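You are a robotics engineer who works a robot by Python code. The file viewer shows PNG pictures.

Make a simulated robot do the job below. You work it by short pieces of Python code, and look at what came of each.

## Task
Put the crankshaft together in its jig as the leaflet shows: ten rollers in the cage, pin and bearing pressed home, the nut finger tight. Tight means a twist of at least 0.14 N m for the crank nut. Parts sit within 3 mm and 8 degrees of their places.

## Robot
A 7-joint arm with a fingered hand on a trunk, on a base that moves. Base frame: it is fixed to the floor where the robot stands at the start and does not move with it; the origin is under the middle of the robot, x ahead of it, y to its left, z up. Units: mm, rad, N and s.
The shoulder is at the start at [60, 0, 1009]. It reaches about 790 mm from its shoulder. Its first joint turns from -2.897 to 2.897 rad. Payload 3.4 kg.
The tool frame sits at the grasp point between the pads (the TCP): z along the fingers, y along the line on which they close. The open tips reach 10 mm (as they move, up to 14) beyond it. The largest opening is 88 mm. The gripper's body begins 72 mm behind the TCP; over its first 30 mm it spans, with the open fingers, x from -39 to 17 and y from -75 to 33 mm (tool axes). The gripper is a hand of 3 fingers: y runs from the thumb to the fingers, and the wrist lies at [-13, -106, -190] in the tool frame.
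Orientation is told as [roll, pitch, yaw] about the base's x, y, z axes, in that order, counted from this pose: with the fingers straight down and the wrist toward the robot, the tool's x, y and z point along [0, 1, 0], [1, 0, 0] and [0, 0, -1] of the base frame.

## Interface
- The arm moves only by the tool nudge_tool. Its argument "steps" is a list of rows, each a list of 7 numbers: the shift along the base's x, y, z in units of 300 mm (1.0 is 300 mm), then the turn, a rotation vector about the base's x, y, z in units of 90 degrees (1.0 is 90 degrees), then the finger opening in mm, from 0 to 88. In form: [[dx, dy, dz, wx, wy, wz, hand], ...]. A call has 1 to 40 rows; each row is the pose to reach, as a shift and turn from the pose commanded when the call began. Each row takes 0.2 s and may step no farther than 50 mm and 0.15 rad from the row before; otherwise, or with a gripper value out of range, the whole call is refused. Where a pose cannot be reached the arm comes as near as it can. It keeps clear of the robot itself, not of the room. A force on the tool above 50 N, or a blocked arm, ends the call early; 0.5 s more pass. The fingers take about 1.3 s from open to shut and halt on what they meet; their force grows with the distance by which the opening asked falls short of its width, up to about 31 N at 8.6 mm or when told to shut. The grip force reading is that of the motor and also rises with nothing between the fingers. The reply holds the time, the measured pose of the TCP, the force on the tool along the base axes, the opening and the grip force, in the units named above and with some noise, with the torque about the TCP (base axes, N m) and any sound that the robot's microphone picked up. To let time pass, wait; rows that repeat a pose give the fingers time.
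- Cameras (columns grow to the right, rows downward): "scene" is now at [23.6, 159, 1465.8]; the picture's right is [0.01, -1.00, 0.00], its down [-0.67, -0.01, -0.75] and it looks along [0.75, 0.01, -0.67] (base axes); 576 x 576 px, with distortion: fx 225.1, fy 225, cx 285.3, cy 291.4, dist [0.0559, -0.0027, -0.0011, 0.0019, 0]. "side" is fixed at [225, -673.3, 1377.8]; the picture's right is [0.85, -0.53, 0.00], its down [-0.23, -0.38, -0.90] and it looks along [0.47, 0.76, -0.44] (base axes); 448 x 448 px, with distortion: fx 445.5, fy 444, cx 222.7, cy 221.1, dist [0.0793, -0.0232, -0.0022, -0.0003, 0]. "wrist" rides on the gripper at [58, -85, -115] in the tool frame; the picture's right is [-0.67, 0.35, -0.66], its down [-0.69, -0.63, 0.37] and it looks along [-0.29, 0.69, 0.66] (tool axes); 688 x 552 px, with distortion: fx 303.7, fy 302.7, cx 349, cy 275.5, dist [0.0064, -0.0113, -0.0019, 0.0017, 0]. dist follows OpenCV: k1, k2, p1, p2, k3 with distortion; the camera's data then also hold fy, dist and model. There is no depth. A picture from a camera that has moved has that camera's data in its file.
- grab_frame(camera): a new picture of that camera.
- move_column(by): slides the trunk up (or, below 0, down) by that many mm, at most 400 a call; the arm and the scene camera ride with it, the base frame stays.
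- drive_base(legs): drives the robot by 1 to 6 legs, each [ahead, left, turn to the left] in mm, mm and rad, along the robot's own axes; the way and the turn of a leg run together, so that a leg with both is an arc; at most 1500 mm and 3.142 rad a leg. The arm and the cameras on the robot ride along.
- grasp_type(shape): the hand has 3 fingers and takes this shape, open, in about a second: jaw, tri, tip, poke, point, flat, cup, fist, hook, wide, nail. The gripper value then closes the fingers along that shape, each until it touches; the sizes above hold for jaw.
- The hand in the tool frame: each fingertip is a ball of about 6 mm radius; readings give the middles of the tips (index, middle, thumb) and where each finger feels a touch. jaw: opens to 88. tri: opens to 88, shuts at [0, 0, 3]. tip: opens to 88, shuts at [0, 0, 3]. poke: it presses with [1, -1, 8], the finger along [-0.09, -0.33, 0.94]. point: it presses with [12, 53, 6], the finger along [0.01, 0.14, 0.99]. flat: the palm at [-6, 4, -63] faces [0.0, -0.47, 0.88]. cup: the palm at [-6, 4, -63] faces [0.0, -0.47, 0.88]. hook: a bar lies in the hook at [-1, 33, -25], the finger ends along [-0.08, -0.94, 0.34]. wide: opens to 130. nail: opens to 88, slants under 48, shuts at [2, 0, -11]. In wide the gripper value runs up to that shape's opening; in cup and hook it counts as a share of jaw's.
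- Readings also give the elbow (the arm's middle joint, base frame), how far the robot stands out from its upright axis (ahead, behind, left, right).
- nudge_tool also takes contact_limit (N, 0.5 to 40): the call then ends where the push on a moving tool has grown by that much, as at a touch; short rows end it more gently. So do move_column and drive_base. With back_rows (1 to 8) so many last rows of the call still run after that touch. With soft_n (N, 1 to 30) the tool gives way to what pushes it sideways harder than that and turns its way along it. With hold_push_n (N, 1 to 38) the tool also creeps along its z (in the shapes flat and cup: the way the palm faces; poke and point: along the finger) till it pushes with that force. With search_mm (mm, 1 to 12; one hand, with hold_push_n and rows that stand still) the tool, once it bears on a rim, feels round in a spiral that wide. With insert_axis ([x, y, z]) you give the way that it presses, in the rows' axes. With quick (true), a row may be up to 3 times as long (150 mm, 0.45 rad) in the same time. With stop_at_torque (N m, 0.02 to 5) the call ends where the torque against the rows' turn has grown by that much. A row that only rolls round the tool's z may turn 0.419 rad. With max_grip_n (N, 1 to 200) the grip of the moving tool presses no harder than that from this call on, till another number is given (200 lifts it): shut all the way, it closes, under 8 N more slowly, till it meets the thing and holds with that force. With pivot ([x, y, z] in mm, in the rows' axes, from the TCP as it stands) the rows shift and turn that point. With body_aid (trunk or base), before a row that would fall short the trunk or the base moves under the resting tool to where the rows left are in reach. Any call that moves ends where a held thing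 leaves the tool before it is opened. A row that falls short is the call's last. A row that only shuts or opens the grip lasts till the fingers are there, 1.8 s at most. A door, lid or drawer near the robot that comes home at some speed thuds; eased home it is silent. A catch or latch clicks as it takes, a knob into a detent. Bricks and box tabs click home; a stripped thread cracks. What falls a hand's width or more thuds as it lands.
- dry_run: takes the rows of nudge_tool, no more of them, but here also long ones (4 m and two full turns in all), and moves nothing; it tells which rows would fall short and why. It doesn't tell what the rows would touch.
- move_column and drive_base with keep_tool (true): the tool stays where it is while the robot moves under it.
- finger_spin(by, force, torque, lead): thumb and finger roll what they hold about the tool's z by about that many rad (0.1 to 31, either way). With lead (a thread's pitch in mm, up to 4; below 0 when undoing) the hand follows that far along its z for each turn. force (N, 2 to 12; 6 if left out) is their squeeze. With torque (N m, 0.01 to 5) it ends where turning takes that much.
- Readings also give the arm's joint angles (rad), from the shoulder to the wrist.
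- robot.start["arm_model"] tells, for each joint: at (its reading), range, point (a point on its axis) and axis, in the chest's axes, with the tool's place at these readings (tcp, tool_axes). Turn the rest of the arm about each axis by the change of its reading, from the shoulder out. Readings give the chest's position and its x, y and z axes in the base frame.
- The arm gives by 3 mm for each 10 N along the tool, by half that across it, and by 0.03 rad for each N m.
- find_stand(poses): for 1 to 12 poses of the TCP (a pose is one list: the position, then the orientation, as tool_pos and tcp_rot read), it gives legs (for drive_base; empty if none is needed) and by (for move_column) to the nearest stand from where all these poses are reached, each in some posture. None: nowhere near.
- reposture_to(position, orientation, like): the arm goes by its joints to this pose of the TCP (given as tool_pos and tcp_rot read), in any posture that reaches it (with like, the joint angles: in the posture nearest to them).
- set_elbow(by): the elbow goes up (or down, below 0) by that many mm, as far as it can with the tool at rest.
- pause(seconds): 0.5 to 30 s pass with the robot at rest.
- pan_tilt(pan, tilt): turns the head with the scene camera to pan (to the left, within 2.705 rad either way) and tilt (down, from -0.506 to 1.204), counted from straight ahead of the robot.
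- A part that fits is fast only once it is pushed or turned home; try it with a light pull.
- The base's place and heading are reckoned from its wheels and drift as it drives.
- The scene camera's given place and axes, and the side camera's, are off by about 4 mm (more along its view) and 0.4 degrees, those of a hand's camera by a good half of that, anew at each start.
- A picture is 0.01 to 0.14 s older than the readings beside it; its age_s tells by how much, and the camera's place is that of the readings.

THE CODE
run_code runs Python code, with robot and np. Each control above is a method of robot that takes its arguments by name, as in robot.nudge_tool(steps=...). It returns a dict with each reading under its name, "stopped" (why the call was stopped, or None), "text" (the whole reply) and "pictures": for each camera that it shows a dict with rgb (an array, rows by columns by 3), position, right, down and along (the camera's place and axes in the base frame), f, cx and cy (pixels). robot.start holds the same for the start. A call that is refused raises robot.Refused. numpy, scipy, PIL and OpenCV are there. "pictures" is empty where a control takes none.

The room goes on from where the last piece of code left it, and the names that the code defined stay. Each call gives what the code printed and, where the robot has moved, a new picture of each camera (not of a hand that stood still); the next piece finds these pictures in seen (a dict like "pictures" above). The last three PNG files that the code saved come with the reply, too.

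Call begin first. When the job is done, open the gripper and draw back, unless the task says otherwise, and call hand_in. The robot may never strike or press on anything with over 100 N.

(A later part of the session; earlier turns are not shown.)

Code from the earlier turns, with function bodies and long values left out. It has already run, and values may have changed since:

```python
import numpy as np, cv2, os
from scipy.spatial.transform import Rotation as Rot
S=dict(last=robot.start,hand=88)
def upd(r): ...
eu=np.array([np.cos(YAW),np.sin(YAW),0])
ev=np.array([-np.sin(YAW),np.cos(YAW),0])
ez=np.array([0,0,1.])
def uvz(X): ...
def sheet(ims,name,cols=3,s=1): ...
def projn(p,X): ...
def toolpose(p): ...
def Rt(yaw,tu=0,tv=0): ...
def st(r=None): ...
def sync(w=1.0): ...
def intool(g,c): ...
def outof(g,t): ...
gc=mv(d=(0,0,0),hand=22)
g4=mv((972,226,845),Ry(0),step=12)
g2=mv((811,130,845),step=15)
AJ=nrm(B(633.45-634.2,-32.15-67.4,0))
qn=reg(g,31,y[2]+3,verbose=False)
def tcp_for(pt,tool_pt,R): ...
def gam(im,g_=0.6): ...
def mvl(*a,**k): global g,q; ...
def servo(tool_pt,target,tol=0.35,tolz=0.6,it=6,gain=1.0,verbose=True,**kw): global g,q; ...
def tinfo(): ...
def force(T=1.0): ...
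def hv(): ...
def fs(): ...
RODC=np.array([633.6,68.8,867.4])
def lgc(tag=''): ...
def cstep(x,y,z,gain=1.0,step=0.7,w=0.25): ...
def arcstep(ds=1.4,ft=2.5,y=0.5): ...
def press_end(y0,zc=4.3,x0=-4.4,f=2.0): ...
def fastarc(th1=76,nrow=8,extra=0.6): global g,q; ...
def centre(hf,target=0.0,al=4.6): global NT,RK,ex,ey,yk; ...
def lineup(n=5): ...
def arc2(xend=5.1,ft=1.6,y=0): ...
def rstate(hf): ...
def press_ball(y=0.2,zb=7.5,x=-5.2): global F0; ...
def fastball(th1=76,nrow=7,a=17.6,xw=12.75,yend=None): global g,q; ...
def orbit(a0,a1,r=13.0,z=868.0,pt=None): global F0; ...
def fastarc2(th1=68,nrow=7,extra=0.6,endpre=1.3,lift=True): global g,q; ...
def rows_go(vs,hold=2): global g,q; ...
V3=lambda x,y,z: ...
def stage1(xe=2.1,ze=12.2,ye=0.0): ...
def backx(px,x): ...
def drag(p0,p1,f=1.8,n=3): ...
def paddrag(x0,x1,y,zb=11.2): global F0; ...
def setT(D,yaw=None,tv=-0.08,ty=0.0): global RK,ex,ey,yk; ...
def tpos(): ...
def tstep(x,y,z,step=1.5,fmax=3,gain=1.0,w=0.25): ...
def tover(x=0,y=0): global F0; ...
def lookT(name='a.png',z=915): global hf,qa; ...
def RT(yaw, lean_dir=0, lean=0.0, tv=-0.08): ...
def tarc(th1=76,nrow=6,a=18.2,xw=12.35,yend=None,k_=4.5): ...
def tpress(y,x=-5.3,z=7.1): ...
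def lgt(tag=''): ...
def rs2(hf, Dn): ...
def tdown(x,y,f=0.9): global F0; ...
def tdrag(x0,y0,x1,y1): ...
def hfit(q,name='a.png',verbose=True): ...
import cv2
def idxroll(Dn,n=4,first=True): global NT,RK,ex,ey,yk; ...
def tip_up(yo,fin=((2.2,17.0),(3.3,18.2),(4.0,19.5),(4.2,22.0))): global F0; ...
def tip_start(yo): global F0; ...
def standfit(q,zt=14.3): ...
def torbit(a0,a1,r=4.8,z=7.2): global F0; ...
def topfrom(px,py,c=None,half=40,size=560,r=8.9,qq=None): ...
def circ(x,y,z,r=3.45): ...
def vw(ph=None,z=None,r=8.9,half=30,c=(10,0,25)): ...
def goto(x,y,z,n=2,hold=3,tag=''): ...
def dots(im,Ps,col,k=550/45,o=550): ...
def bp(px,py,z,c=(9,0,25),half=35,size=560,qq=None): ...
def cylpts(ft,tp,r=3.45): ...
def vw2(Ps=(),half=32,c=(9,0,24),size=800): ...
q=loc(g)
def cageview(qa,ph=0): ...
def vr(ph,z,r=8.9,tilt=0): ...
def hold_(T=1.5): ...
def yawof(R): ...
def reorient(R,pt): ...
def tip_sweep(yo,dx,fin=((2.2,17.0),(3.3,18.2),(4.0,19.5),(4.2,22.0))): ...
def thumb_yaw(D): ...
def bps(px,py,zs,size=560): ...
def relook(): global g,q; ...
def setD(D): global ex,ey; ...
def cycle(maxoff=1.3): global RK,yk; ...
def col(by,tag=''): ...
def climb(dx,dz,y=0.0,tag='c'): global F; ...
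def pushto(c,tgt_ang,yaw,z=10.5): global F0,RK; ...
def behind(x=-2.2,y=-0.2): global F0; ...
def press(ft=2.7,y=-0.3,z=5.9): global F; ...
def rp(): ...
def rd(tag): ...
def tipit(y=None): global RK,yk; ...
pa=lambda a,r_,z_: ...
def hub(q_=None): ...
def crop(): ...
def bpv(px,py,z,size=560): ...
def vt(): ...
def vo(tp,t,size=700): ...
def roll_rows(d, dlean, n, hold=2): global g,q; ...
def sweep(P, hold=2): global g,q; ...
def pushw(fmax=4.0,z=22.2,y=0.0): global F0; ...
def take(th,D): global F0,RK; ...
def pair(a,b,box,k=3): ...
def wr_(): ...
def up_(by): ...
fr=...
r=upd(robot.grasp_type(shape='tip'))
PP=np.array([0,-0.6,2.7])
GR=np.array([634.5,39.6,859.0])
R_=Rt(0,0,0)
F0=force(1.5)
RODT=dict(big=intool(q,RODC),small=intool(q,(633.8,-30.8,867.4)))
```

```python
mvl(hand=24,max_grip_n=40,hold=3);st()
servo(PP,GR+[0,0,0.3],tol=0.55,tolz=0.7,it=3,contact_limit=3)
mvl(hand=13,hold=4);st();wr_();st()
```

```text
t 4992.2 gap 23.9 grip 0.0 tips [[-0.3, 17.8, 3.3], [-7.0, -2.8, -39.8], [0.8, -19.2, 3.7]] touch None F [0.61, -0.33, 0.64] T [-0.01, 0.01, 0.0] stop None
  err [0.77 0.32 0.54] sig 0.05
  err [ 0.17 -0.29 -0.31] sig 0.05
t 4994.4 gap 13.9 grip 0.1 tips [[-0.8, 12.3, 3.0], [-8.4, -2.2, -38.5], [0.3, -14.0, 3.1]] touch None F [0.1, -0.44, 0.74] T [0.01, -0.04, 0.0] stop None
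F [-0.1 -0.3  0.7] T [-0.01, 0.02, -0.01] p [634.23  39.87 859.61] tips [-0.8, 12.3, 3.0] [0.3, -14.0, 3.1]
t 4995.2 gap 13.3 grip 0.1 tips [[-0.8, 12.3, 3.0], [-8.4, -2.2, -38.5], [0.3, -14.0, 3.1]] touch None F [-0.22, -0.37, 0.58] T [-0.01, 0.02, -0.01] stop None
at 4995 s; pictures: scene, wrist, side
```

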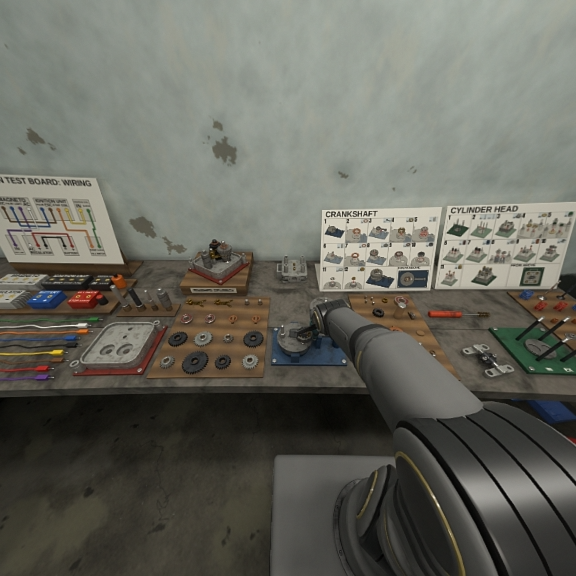

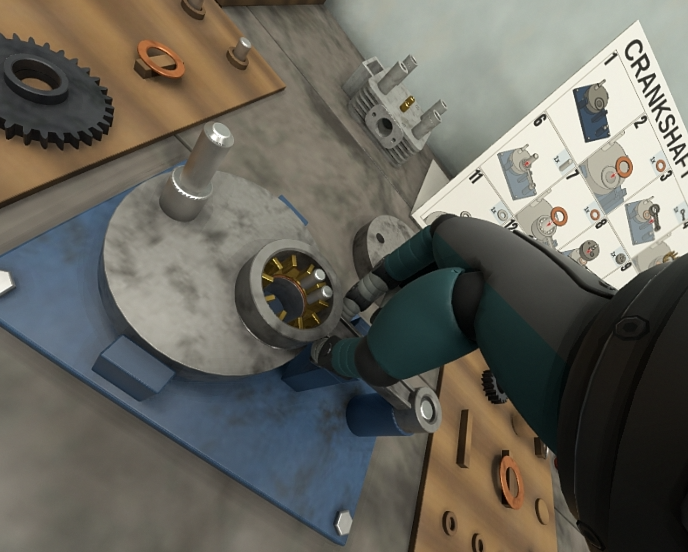

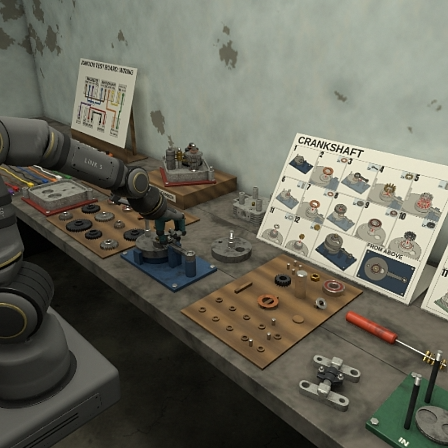

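```python
mvl(hand=9.5,hold=4);st();wr_();st()
```

```text
t 4997.0 gap 11.5 grip 8.4 tips [[0.5, 8.0, 2.0], [-6.9, -2.1, -48.3], [0.1, -9.6, 1.6]] touch [[0.6, 6.9, 1.9], None, [-0.9, -8.7, 1.2]] F [-0.63, -2.89, 2.91] T [0.05, 0.05, -0.02] stop None
F [-0.9 -2.   2.8] T [0.0, 0.04, 0.02] p [634.19  39.73 860.04] tips [0.5, 8.0, 2.0] [-0.6, -11.0, 1.6]
t 4997.9 gap 10.2 grip 2.6 tips [[0.5, 8.0, 2.0], [-7.2, -2.3, -46.9], [-0.6, -11.0, 1.6]] touch [[1.1, 6.5, 2.0], None, [-1.4, -9.3, 1.7]] F [-1.02, -2.06, 2.67] T [0.0, 0.04, 0.02] stop None
at 4998 s; pictures: scene, wrist, side
```

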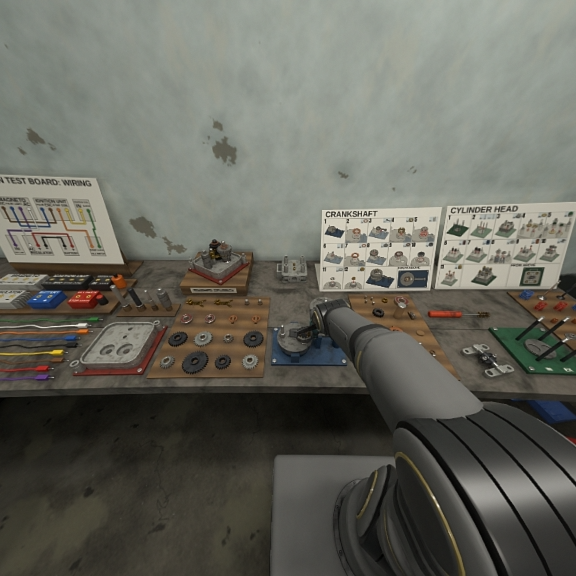

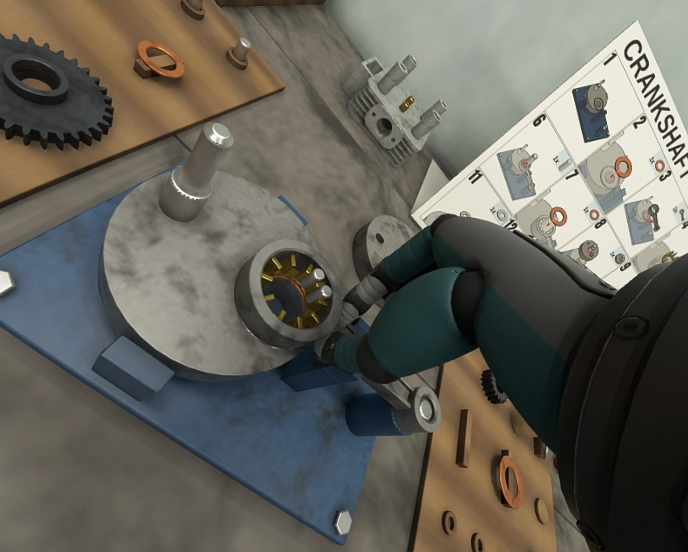

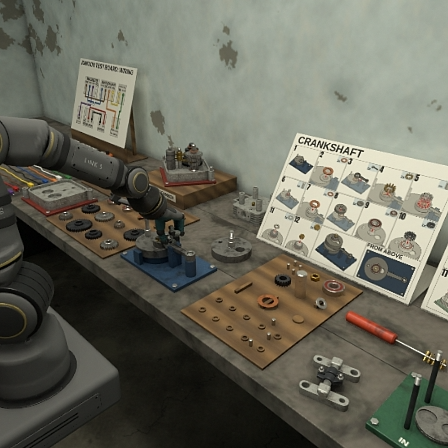

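```python
qG=q
def tiltlift(dz,dtu,dv=0):
    R=Rot.from_rotvec(eu*dtu).as_matrix()@S['cR'];p=uvz(S['cp'])+uvz(S['cR']@PP)-uvz(R@PP)+[0,dv,dz]
    mvl(p,R,w=0,hold=2);wr_()
tiltlift(0,-0.03,-0.6);up_(4);st()
pair(qG,q,(220,220,460,460))
```

```text
F [-1.2  0.3  1. ] T [-0.01, -0.03, -0.02] p [634.83  39.05 860.57] tips [1.4, 8.7, 4.3] [0.4, -11.4, 2.6]
F [-1.  -0.6  1. ] T [0.0, -0.03, -0.02] p [635.17  39.39 864.09] tips [1.4, 8.7, 4.3] [0.4, -11.4, 2.6]
t 5001.3 gap 6.3 grip 0.9 tips [[1.4, 8.7, 4.3], [-8.4, -3.0, -40.5], [0.4, -11.4, 2.6]] touch [None, None, [-1.8, -10.8, 3.8]] F [-1.08, -0.71, 0.92] T [0.0, -0.03, -0.02] stop None
at 5001 s; pictures: scene, wrist, side, a.png
```

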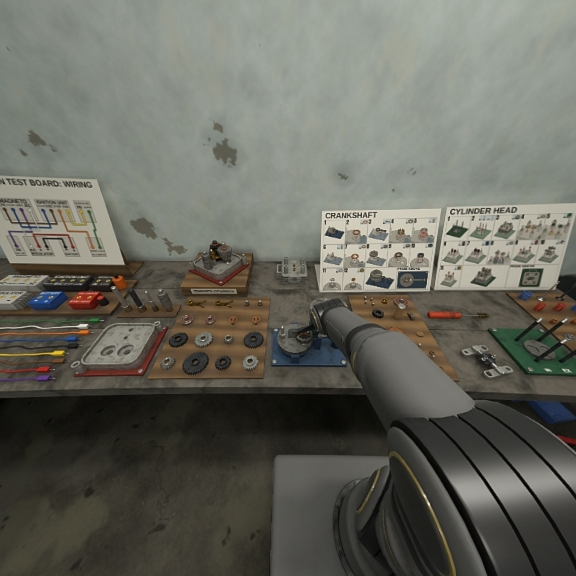

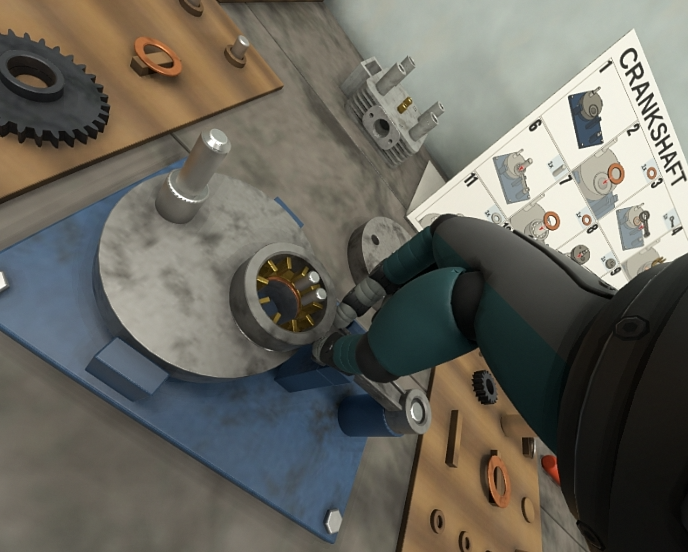

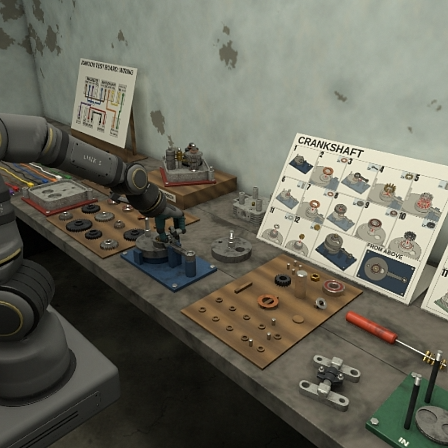

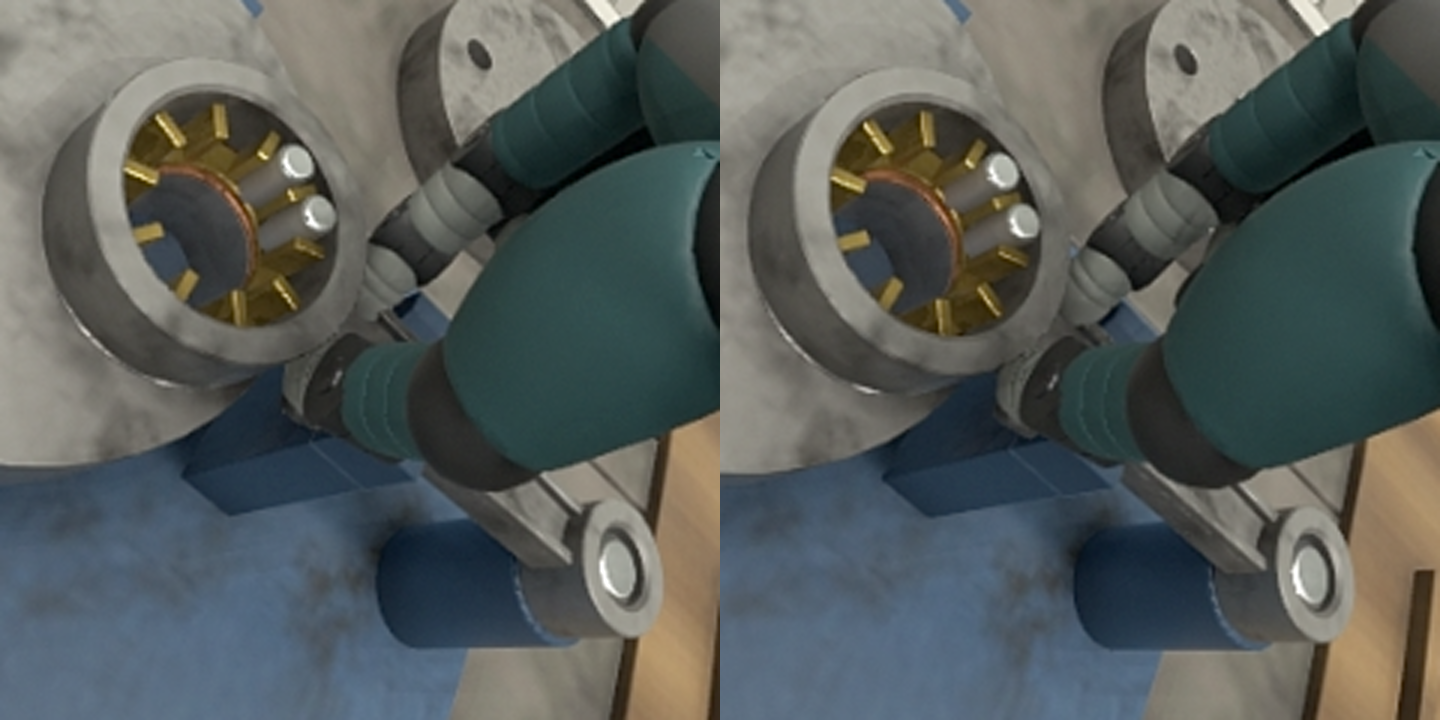

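```python
def zt_(v,box=(280,250,440,440),k=4.5):
    im=cv2.resize(gam(v['rgb'][box[1]:box[3],box[0]:box[2]],0.6),None,fx=k,fy=k,interpolation=cv2.INTER_CUBIC);tp0,tR0=toolpose(v)
    for t in v['tips']:
        a=projn(v,tp0+tR0@np.array(t));cv2.circle(im,(int((a[0]-box[0]+.5)*k),int((a[1]-box[1]+.5)*k)),4,(255,0,0),-1)
    return im
sheet([zt_(qn),zt_(qG)],'a.png',cols=2)
print({k:(v if not hasattr(v,'shape') else v.shape) for k,v in qn.items() if k not in('rgb',)})
print([k for k,v in fr if abs(np.array(v.get('tips',[[0]*3]*3))[0][1]-10)<3.5 and np.array(v.get('tips',[[0]*3]*3))[0][2]>-2])
```

```text
{'position': (3,), 'right': (3,), 'down': (3,), 'along': (3,), 'f': 303.7, 'cx': 349.0, 'cy': 275.5, 'fy': 302.7, 'dist': (5,), 'model': 'radial', 'age_s': 0.045, 'tool': (array([610.4, 176.4, 870.6]), array([[-0.21,  0.98,  0.06],
       [ 0.97,  0.22, -0.12],
       [-0.13,  0.03, -0.99]])), 'q': [0.71, -0.091, 0.072, 2.525, 1.335, 0.3, -1.89], 'tips': [[0.8, 10.7, 1.4], [-6.9, -2.0, -48.9], [-0.5, -11.3, 2.0]], 'cc': ()}
['qn']
at 5001 s; pictures: a.png
```

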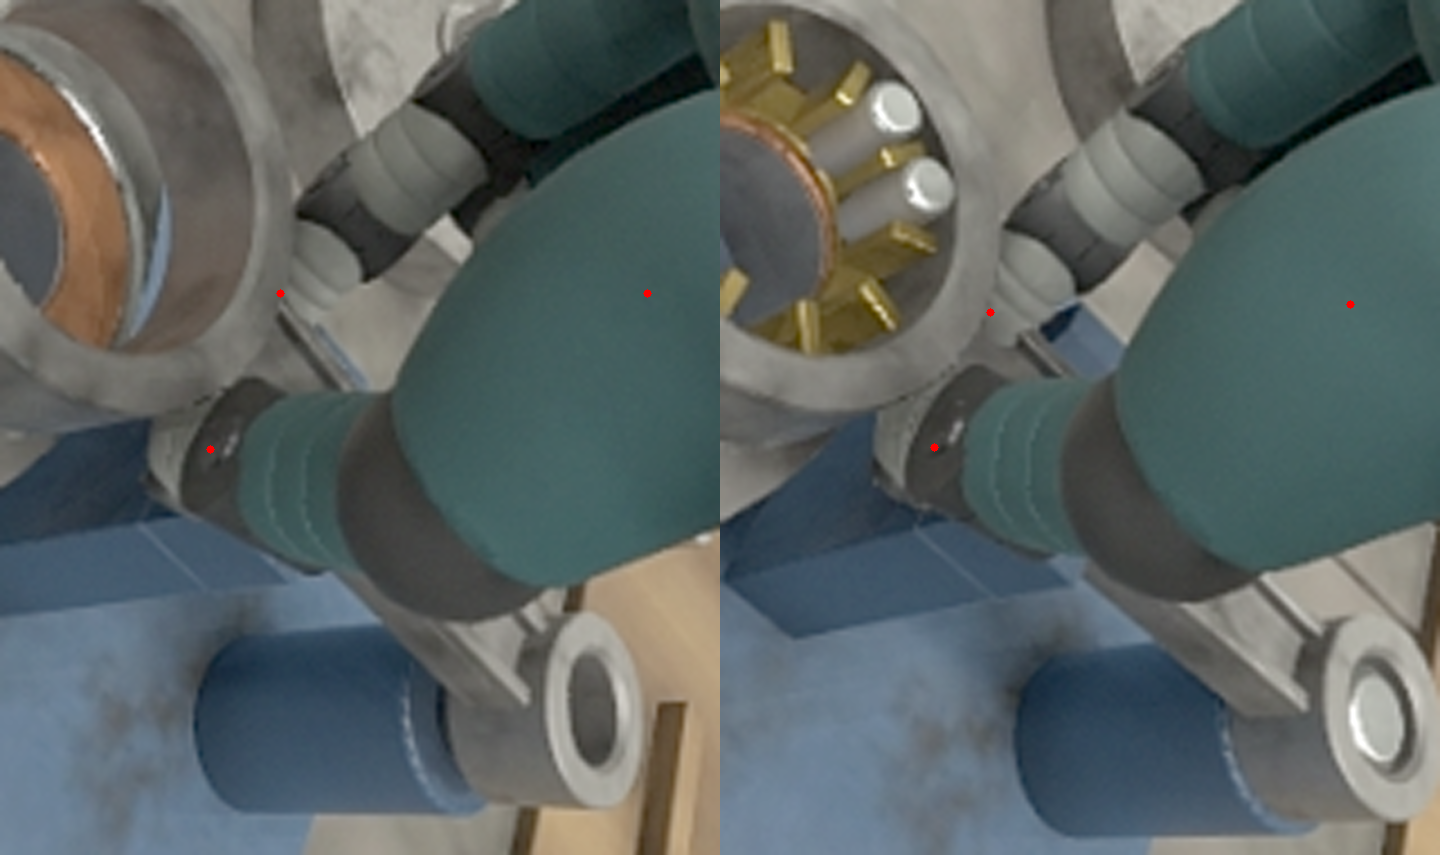

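```python
mvl(hand=22,max_grip_n=40,hold=3)
R_=Rt(0,0,0);GR=np.array([634.7,40.6,855.8]);mvl(tcp_for(GR+[0,0,6],PP,R_),R_,contact_limit=4)
servo(PP,GR,tol=0.55,tolz=0.7,it=4,contact_limit=3);wr_()
mvl(hand=0,max_grip_n=12,hold=4);st();wr_();st();qG=q
sheet([zt_(qn),zt_(qG)],'a.png',cols=2)
```

```text
err [-0.25 -0.04 -6.89] sig 0.05
  err [ 0.01 -0.21  0.17] sig 0.05
F [-0.1 -0.  -0. ] T [0.01, 0.04, 0.01] p [634.78  40.7  855.71] tips [0.5, 17.2, 4.4] [-0.5, -18.1, 3.2]
t 5007.4 gap 1.6 grip 5.6 tips [[1.5, 6.3, 3.8], [-6.9, -2.2, -47.6], [-1.7, -10.6, 2.1]] touch [[1.4, 7.5, 2.9], None, [-1.2, -9.1, 3.4]] F [0.12, -1.27, 0.25] T [0.03, 0.0, 0.0] stop None
F [-0.2 -1.4  0.4] T [-0.02, 0.0, -0.01] p [634.67  40.31 855.39] tips [1.5, 6.3, 3.8] [0.3, -10.0, 3.3]
t 5008.2 gap 2.0 grip 5.5 tips [[1.5, 6.3, 3.8], [-6.9, -2.2, -47.6], [0.3, -10.0, 3.3]] touch [[0.9, 6.7, 3.2], None, [0.1, -9.9, 3.0]] F [-0.27, -1.49, 0.34] T [-0.02, 0.0, -0.01] stop None
at 5008 s; pictures: scene, wrist, side, a.png
```

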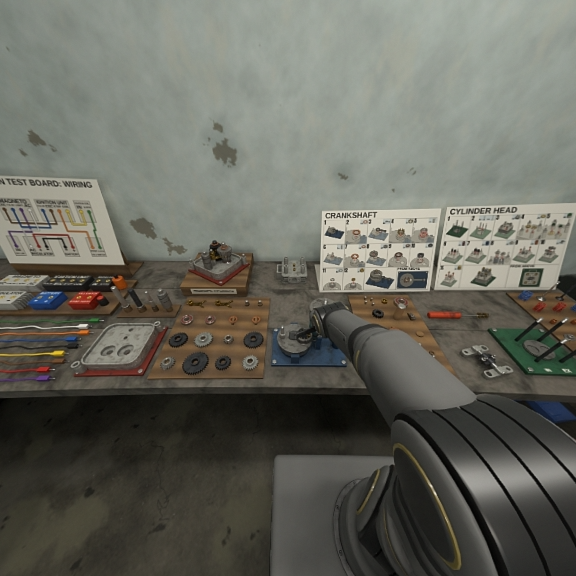

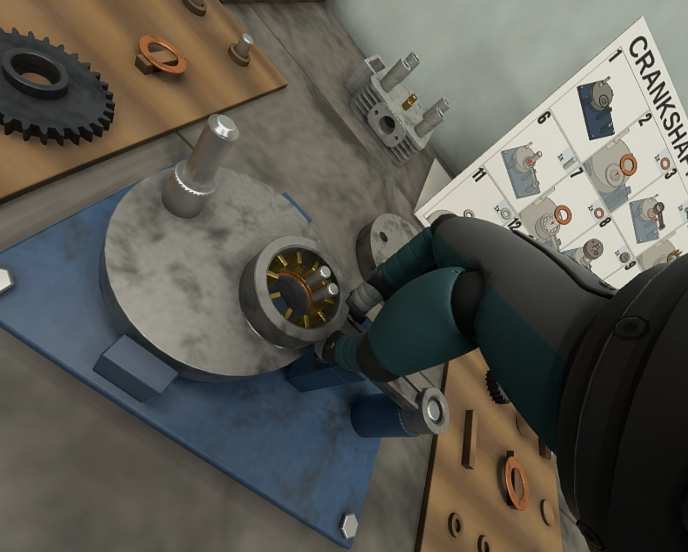

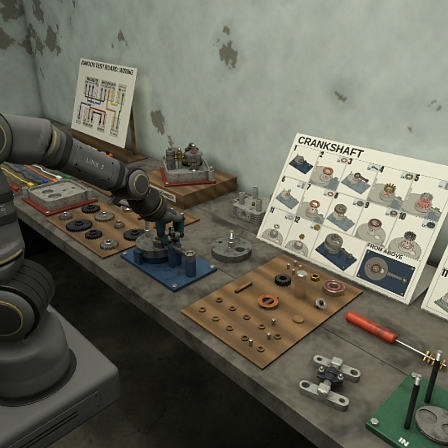

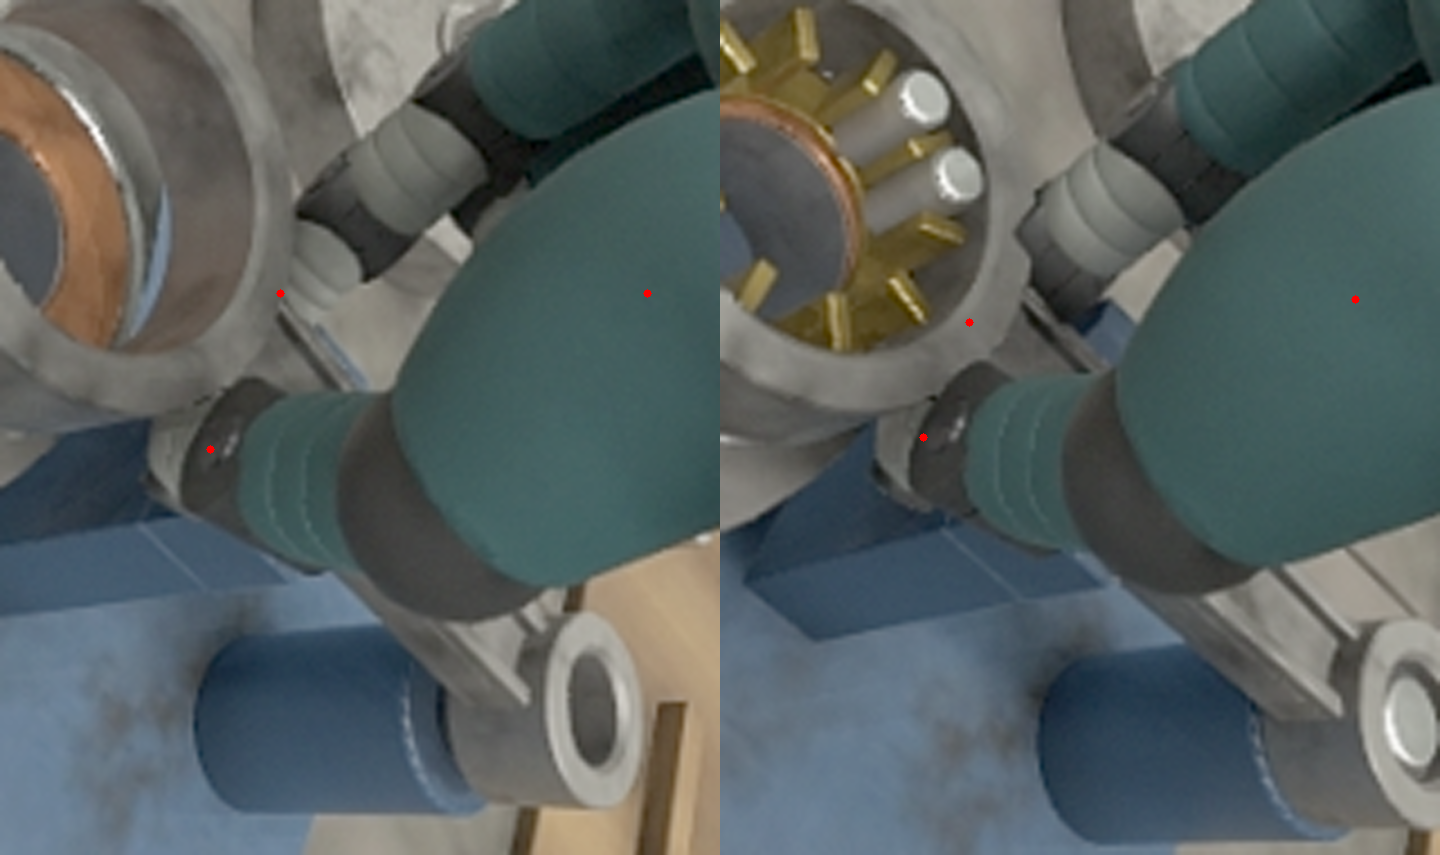

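```python
up_(4);st()
pair(qG,q,(220,220,460,460))
```

```text
F [ 0.6 -3.3 -1.6] T [-0.01, 0.02, 0.0] p [634.46  40.9  859.17] tips [1.3, 5.0, 3.3] [-0.8, -9.6, 2.9]
t 5009.7 gap 1.9 grip 12.1 tips [[1.3, 5.0, 3.3], [-7.3, -1.0, -48.9], [-0.8, -9.6, 2.9]] touch [[1.0, 6.9, 1.2], None, [-0.6, -9.8, 1.8]] F [0.51, -3.42, -1.73] T [-0.01, 0.02, 0.0] stop None
at 5010 s; pictures: scene, wrist, side, a.png
```

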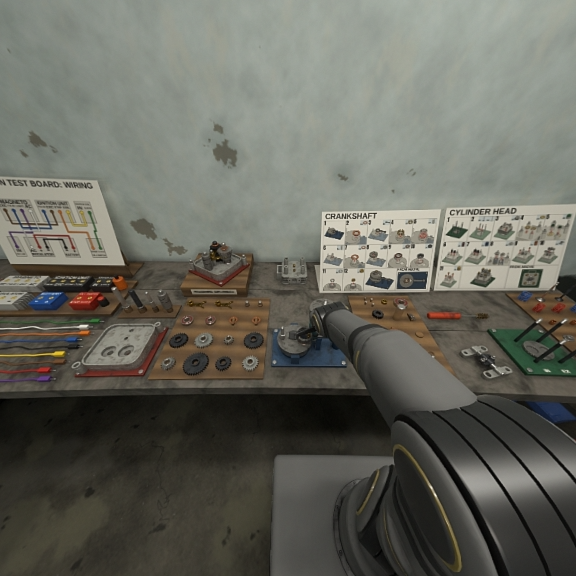

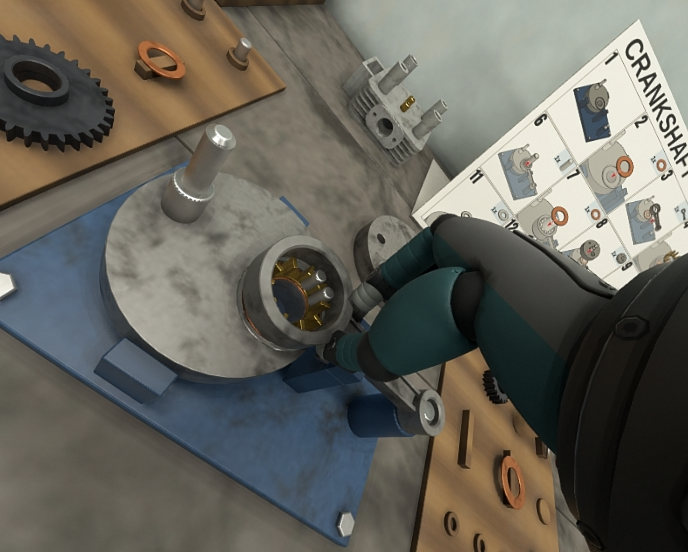

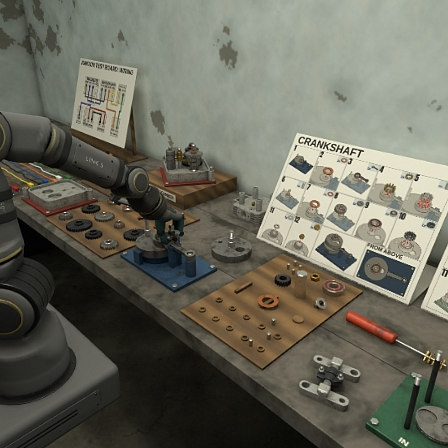

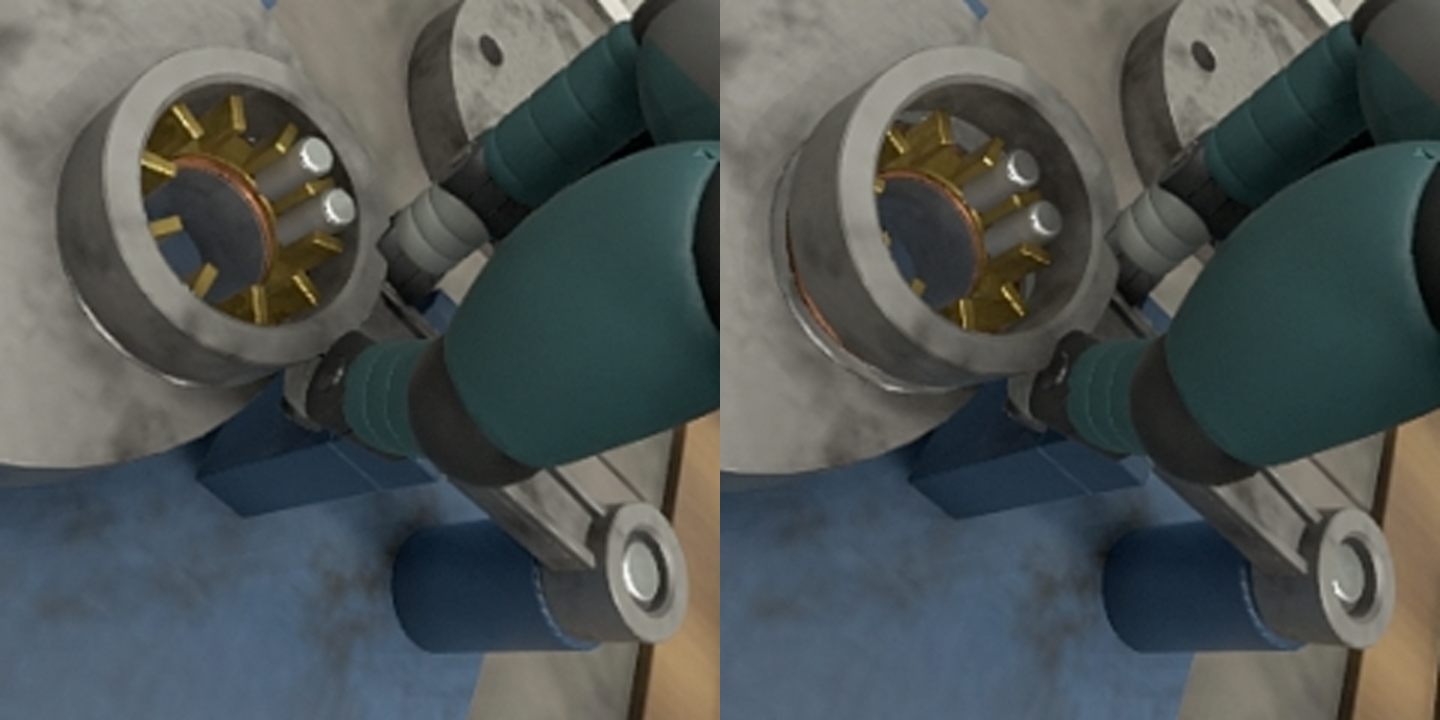

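```python
tiltlift(0,-0.06,-1.6);q1=q
tiltlift(2.0,-0.05,-0.5);st()
pair(q1,q,(220,220,460,460))
```

```text
F [-0.4 -1.6 -2.1] T [0.0, 0.04, -0.03] p [634.46  39.04 859.26] tips [3.1, 5.0, 3.6] [0.5, -9.1, 3.5]
F [-0.3  0.8 -2.9] T [-0.02, 0.05, 0.02] p [634.27  38.16 860.46] tips [3.1, 5.0, 3.6] [0.5, -9.1, 3.5]
t 5012.8 gap 0.6 grip 12.1 tips [[3.1, 5.0, 3.6], [-7.3, -1.0, -48.9], [0.5, -9.1, 3.5]] touch [[4.2, 6.3, 1.2], None, [0.4, -8.5, 2.2]] F [-0.42, 0.71, -2.97] T [-0.02, 0.05, 0.02] stop None
at 5013 s; pictures: scene, wrist, side, a.png
```

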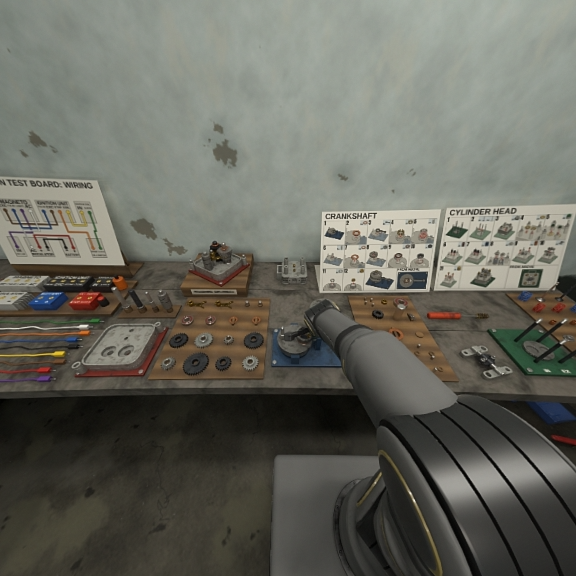

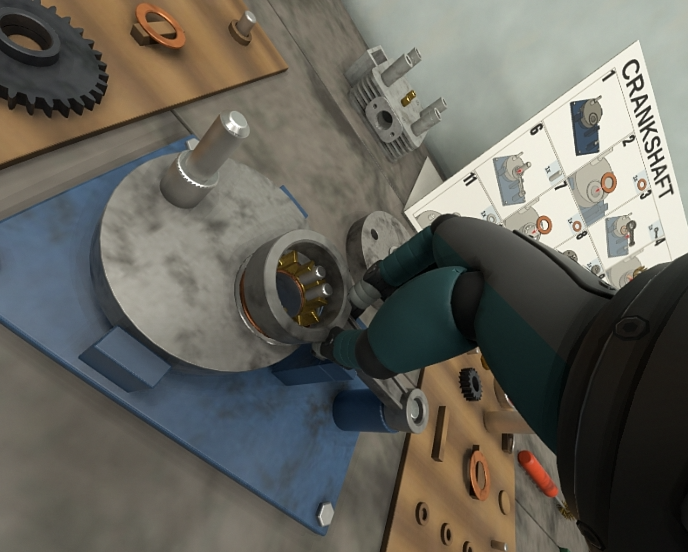

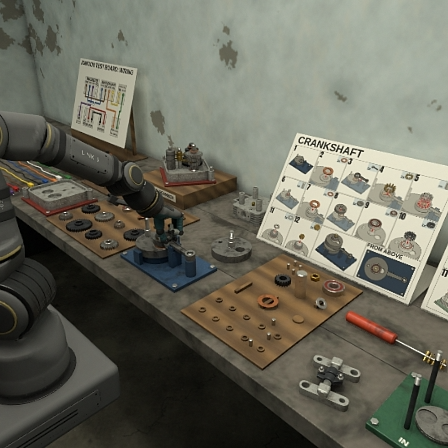

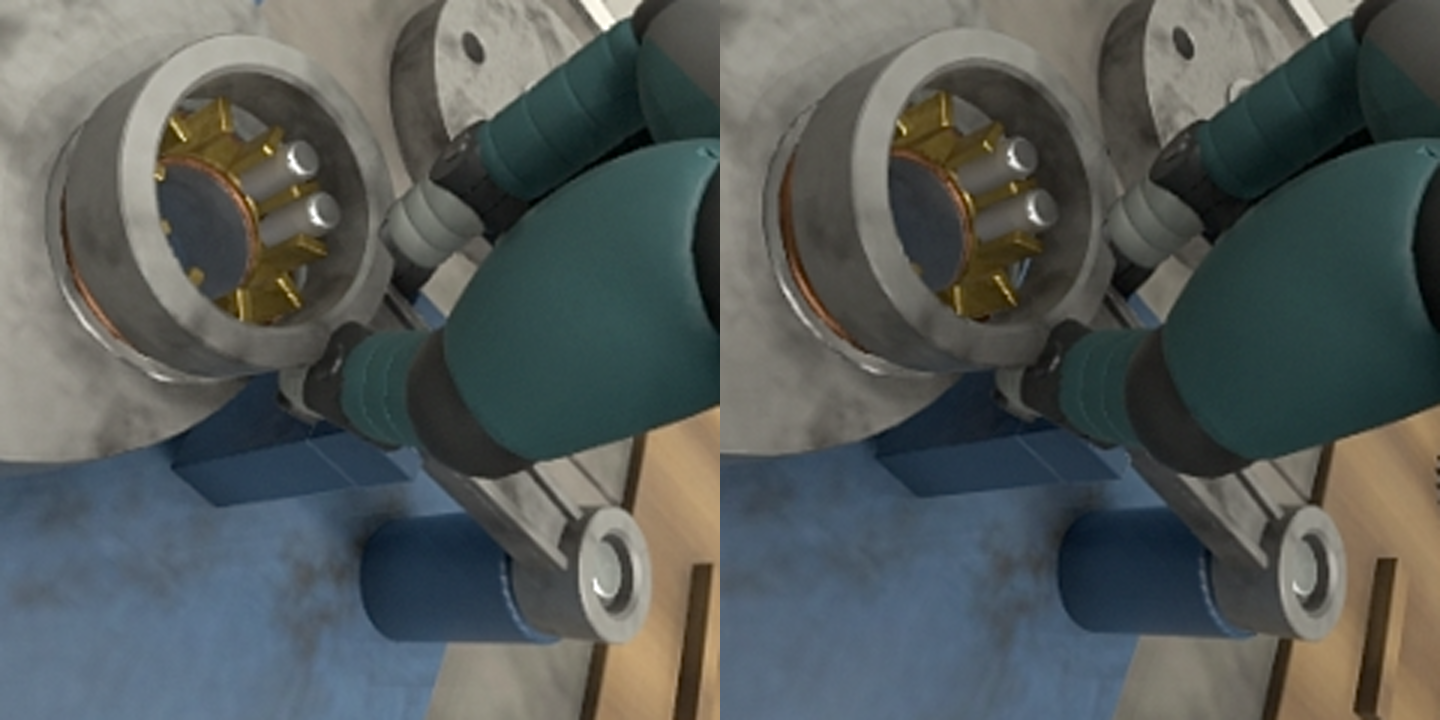

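```python
tiltlift(-0.5,-0.08,-0.2);q1=q
tiltlift(0,-0.08,-0.3);st()
pair(q1,q,(220,220,460,460))
```

```text
F [ 0.1 -0.9 -2.6] T [0.04, 0.05, -0.04] p [633.95  38.02 860.32] tips [3.1, 5.0, 3.6] [1.4, -10.2, 2.9]
F [ 0.3 -1.7 -2.9] T [0.06, 0.05, -0.05] p [633.95  37.4  859.93] tips [3.1, 5.0, 3.6] [2.8, -10.2, 3.0]
t 5016.1 gap 0.5 grip 11.8 tips [[3.1, 5.0, 3.6], [-7.3, -1.0, -48.9], [2.8, -10.2, 3.0]] touch [[4.5, 6.9, 0.5], None, [2.7, -10.4, 3.3]] F [0.22, -1.76, -2.98] T [0.06, 0.05, -0.05] stop None
at 5016 s; pictures: scene, wrist, side, a.png
```

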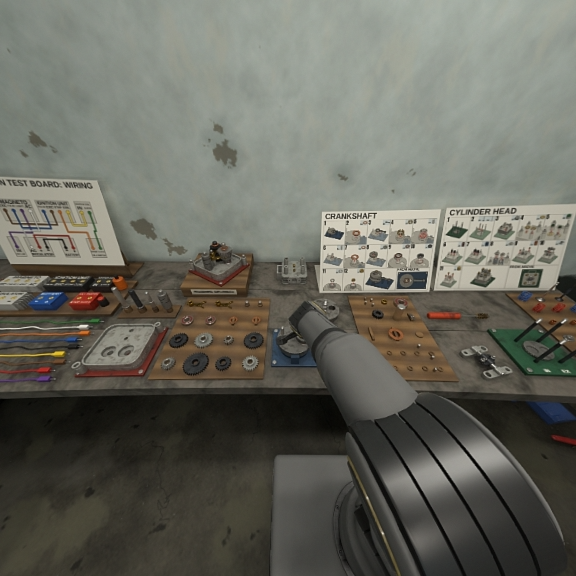

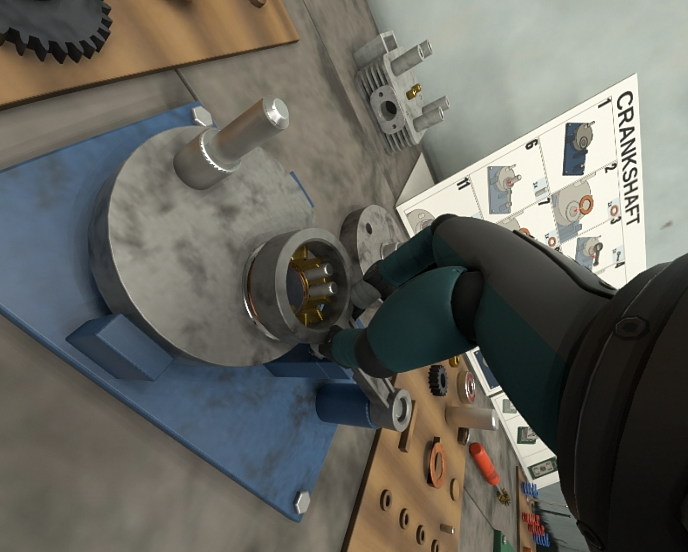

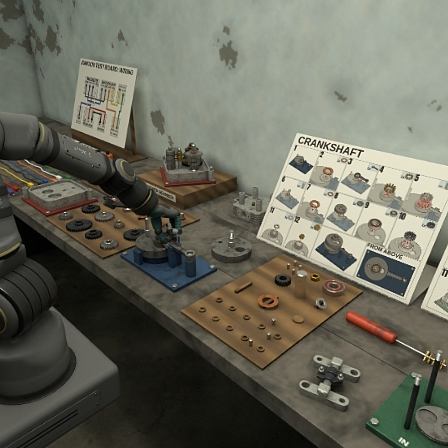

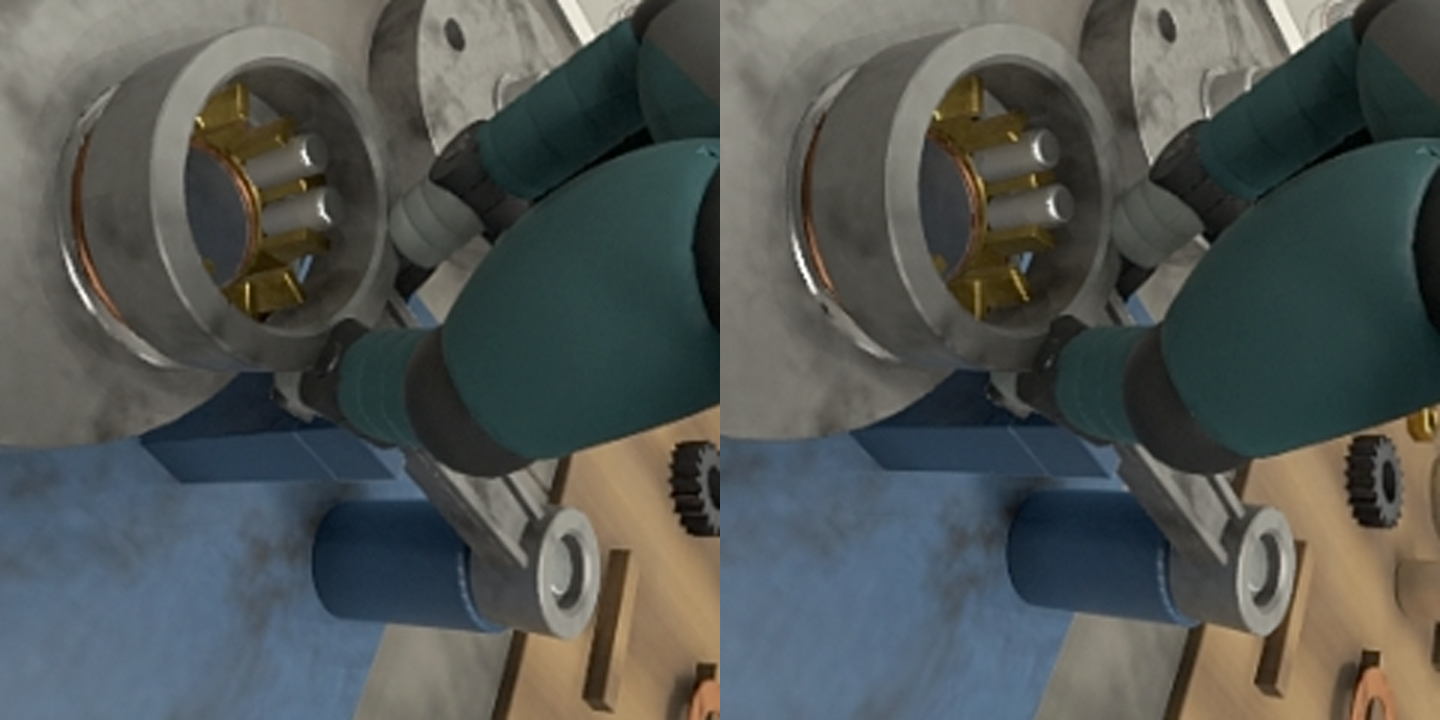

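```python
q1=q;up_(-3.0);st()
pair(q1,q,(220,220,460,460))
```

```text
F [-0.3 -1.  -2.5] T [0.03, 0.03, -0.05] p [634.41  37.61 856.88] tips [3.8, 5.6, 4.1] [1.4, -9.6, 2.5]
t 5017.5 gap 1.4 grip 11.6 tips [[3.8, 5.6, 4.1], [-7.3, -1.0, -48.9], [1.4, -9.6, 2.5]] touch [[3.5, 7.3, 1.4], None, [2.2, -8.9, 2.9]] F [-0.37, -1.11, -2.57] T [0.03, 0.03, -0.05] stop None
at 5017 s; pictures: scene, wrist, side, a.png
```

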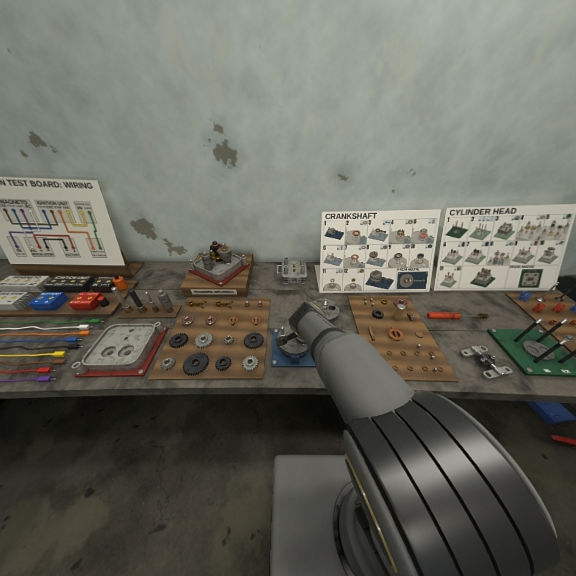

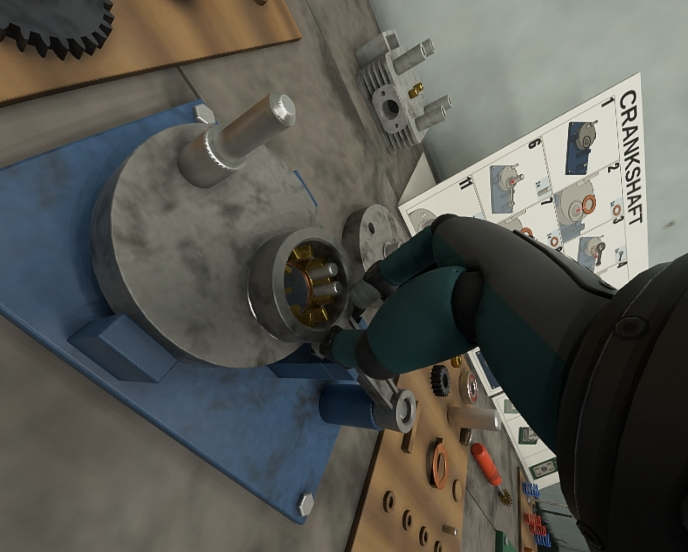

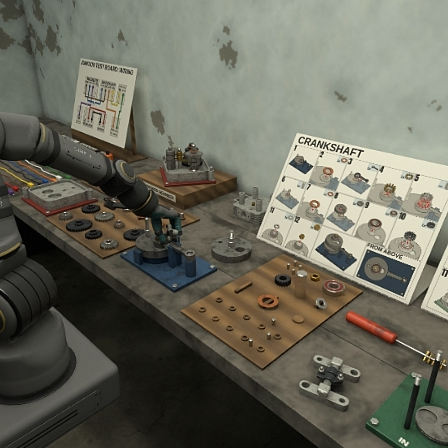

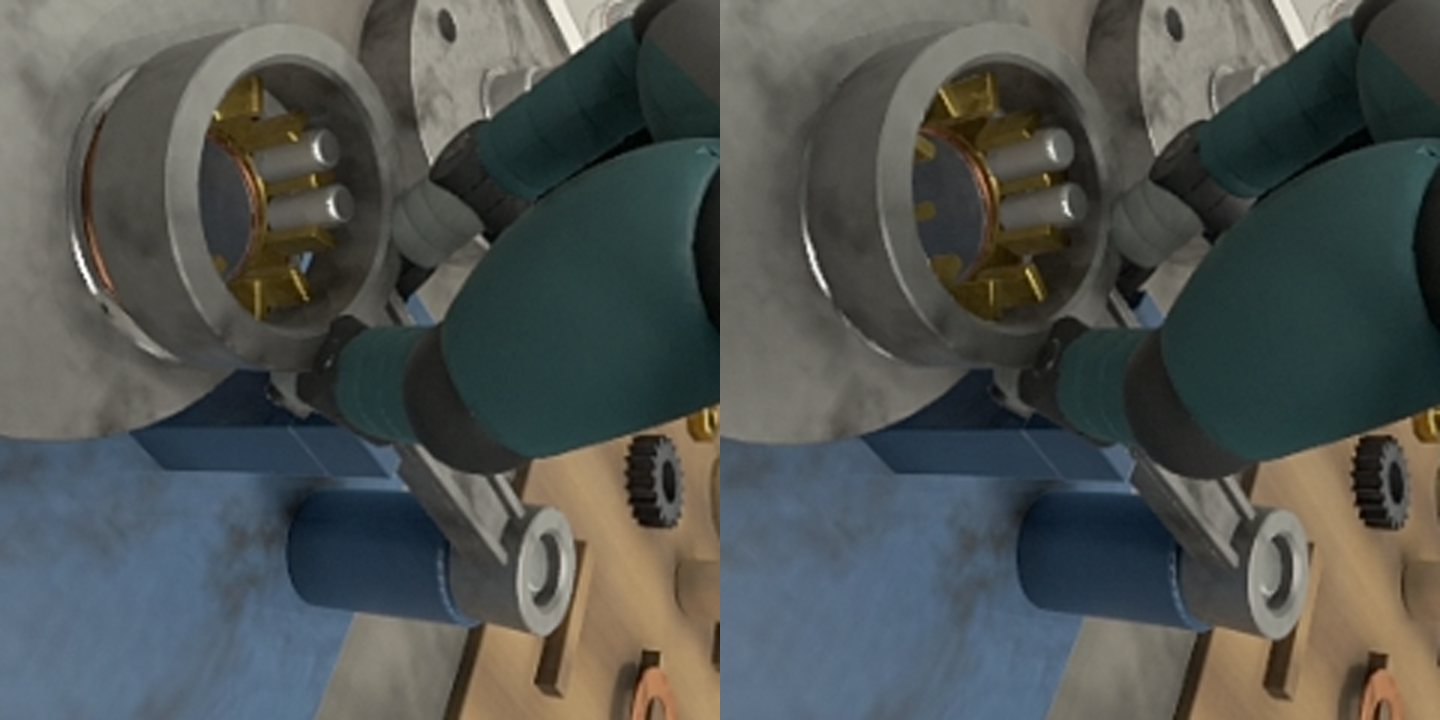

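```python
def turn_(w,d=(0,0,0),pt=None,**k):
    pt=PP if pt is None else pt
    R=Rot.from_rotvec(w[0]*eu+w[1]*ev+w[2]*ez).as_matrix()@S['cR'];p=uvz(S['cp'])+uvz(S['cR']@pt)-uvz(R@pt)+d
    mvl(p,R,w=0,hold=2,**k)
q1=q;turn_((0,0,-0.08),(0,-0.6,0));wr_();turn_((-0.04,0,-0.05),(0,-0.4,0.5));wr_();st()
pair(q1,q,(220,220,460,460))
```

```text
F [-2.1  0.5 -2.8] T [-0.02, 0.03, 0.02] p [634.44  37.76 856.78] tips [2.9, 5.8, 4.7] [0.6, -9.6, 2.9]
F [-2.   2.9 -3.4] T [0.07, 0.05, 0.1] p [635.09  39.   856.89] tips [0.5, 4.3, 1.9] [-0.2, -9.3, 2.8]
t 5020.5 gap 1.9 grip 11.7 tips [[0.5, 4.3, 1.9], [-7.3, -1.0, -48.9], [-0.2, -9.3, 2.8]] touch [[0.9, 6.2, 0.8], None, [-0.4, -11.4, 1.1]] F [-2.08, 2.83, -3.48] T [0.07, 0.05, 0.1] stop None
at 5021 s; pictures: scene, wrist, side, a.png
```

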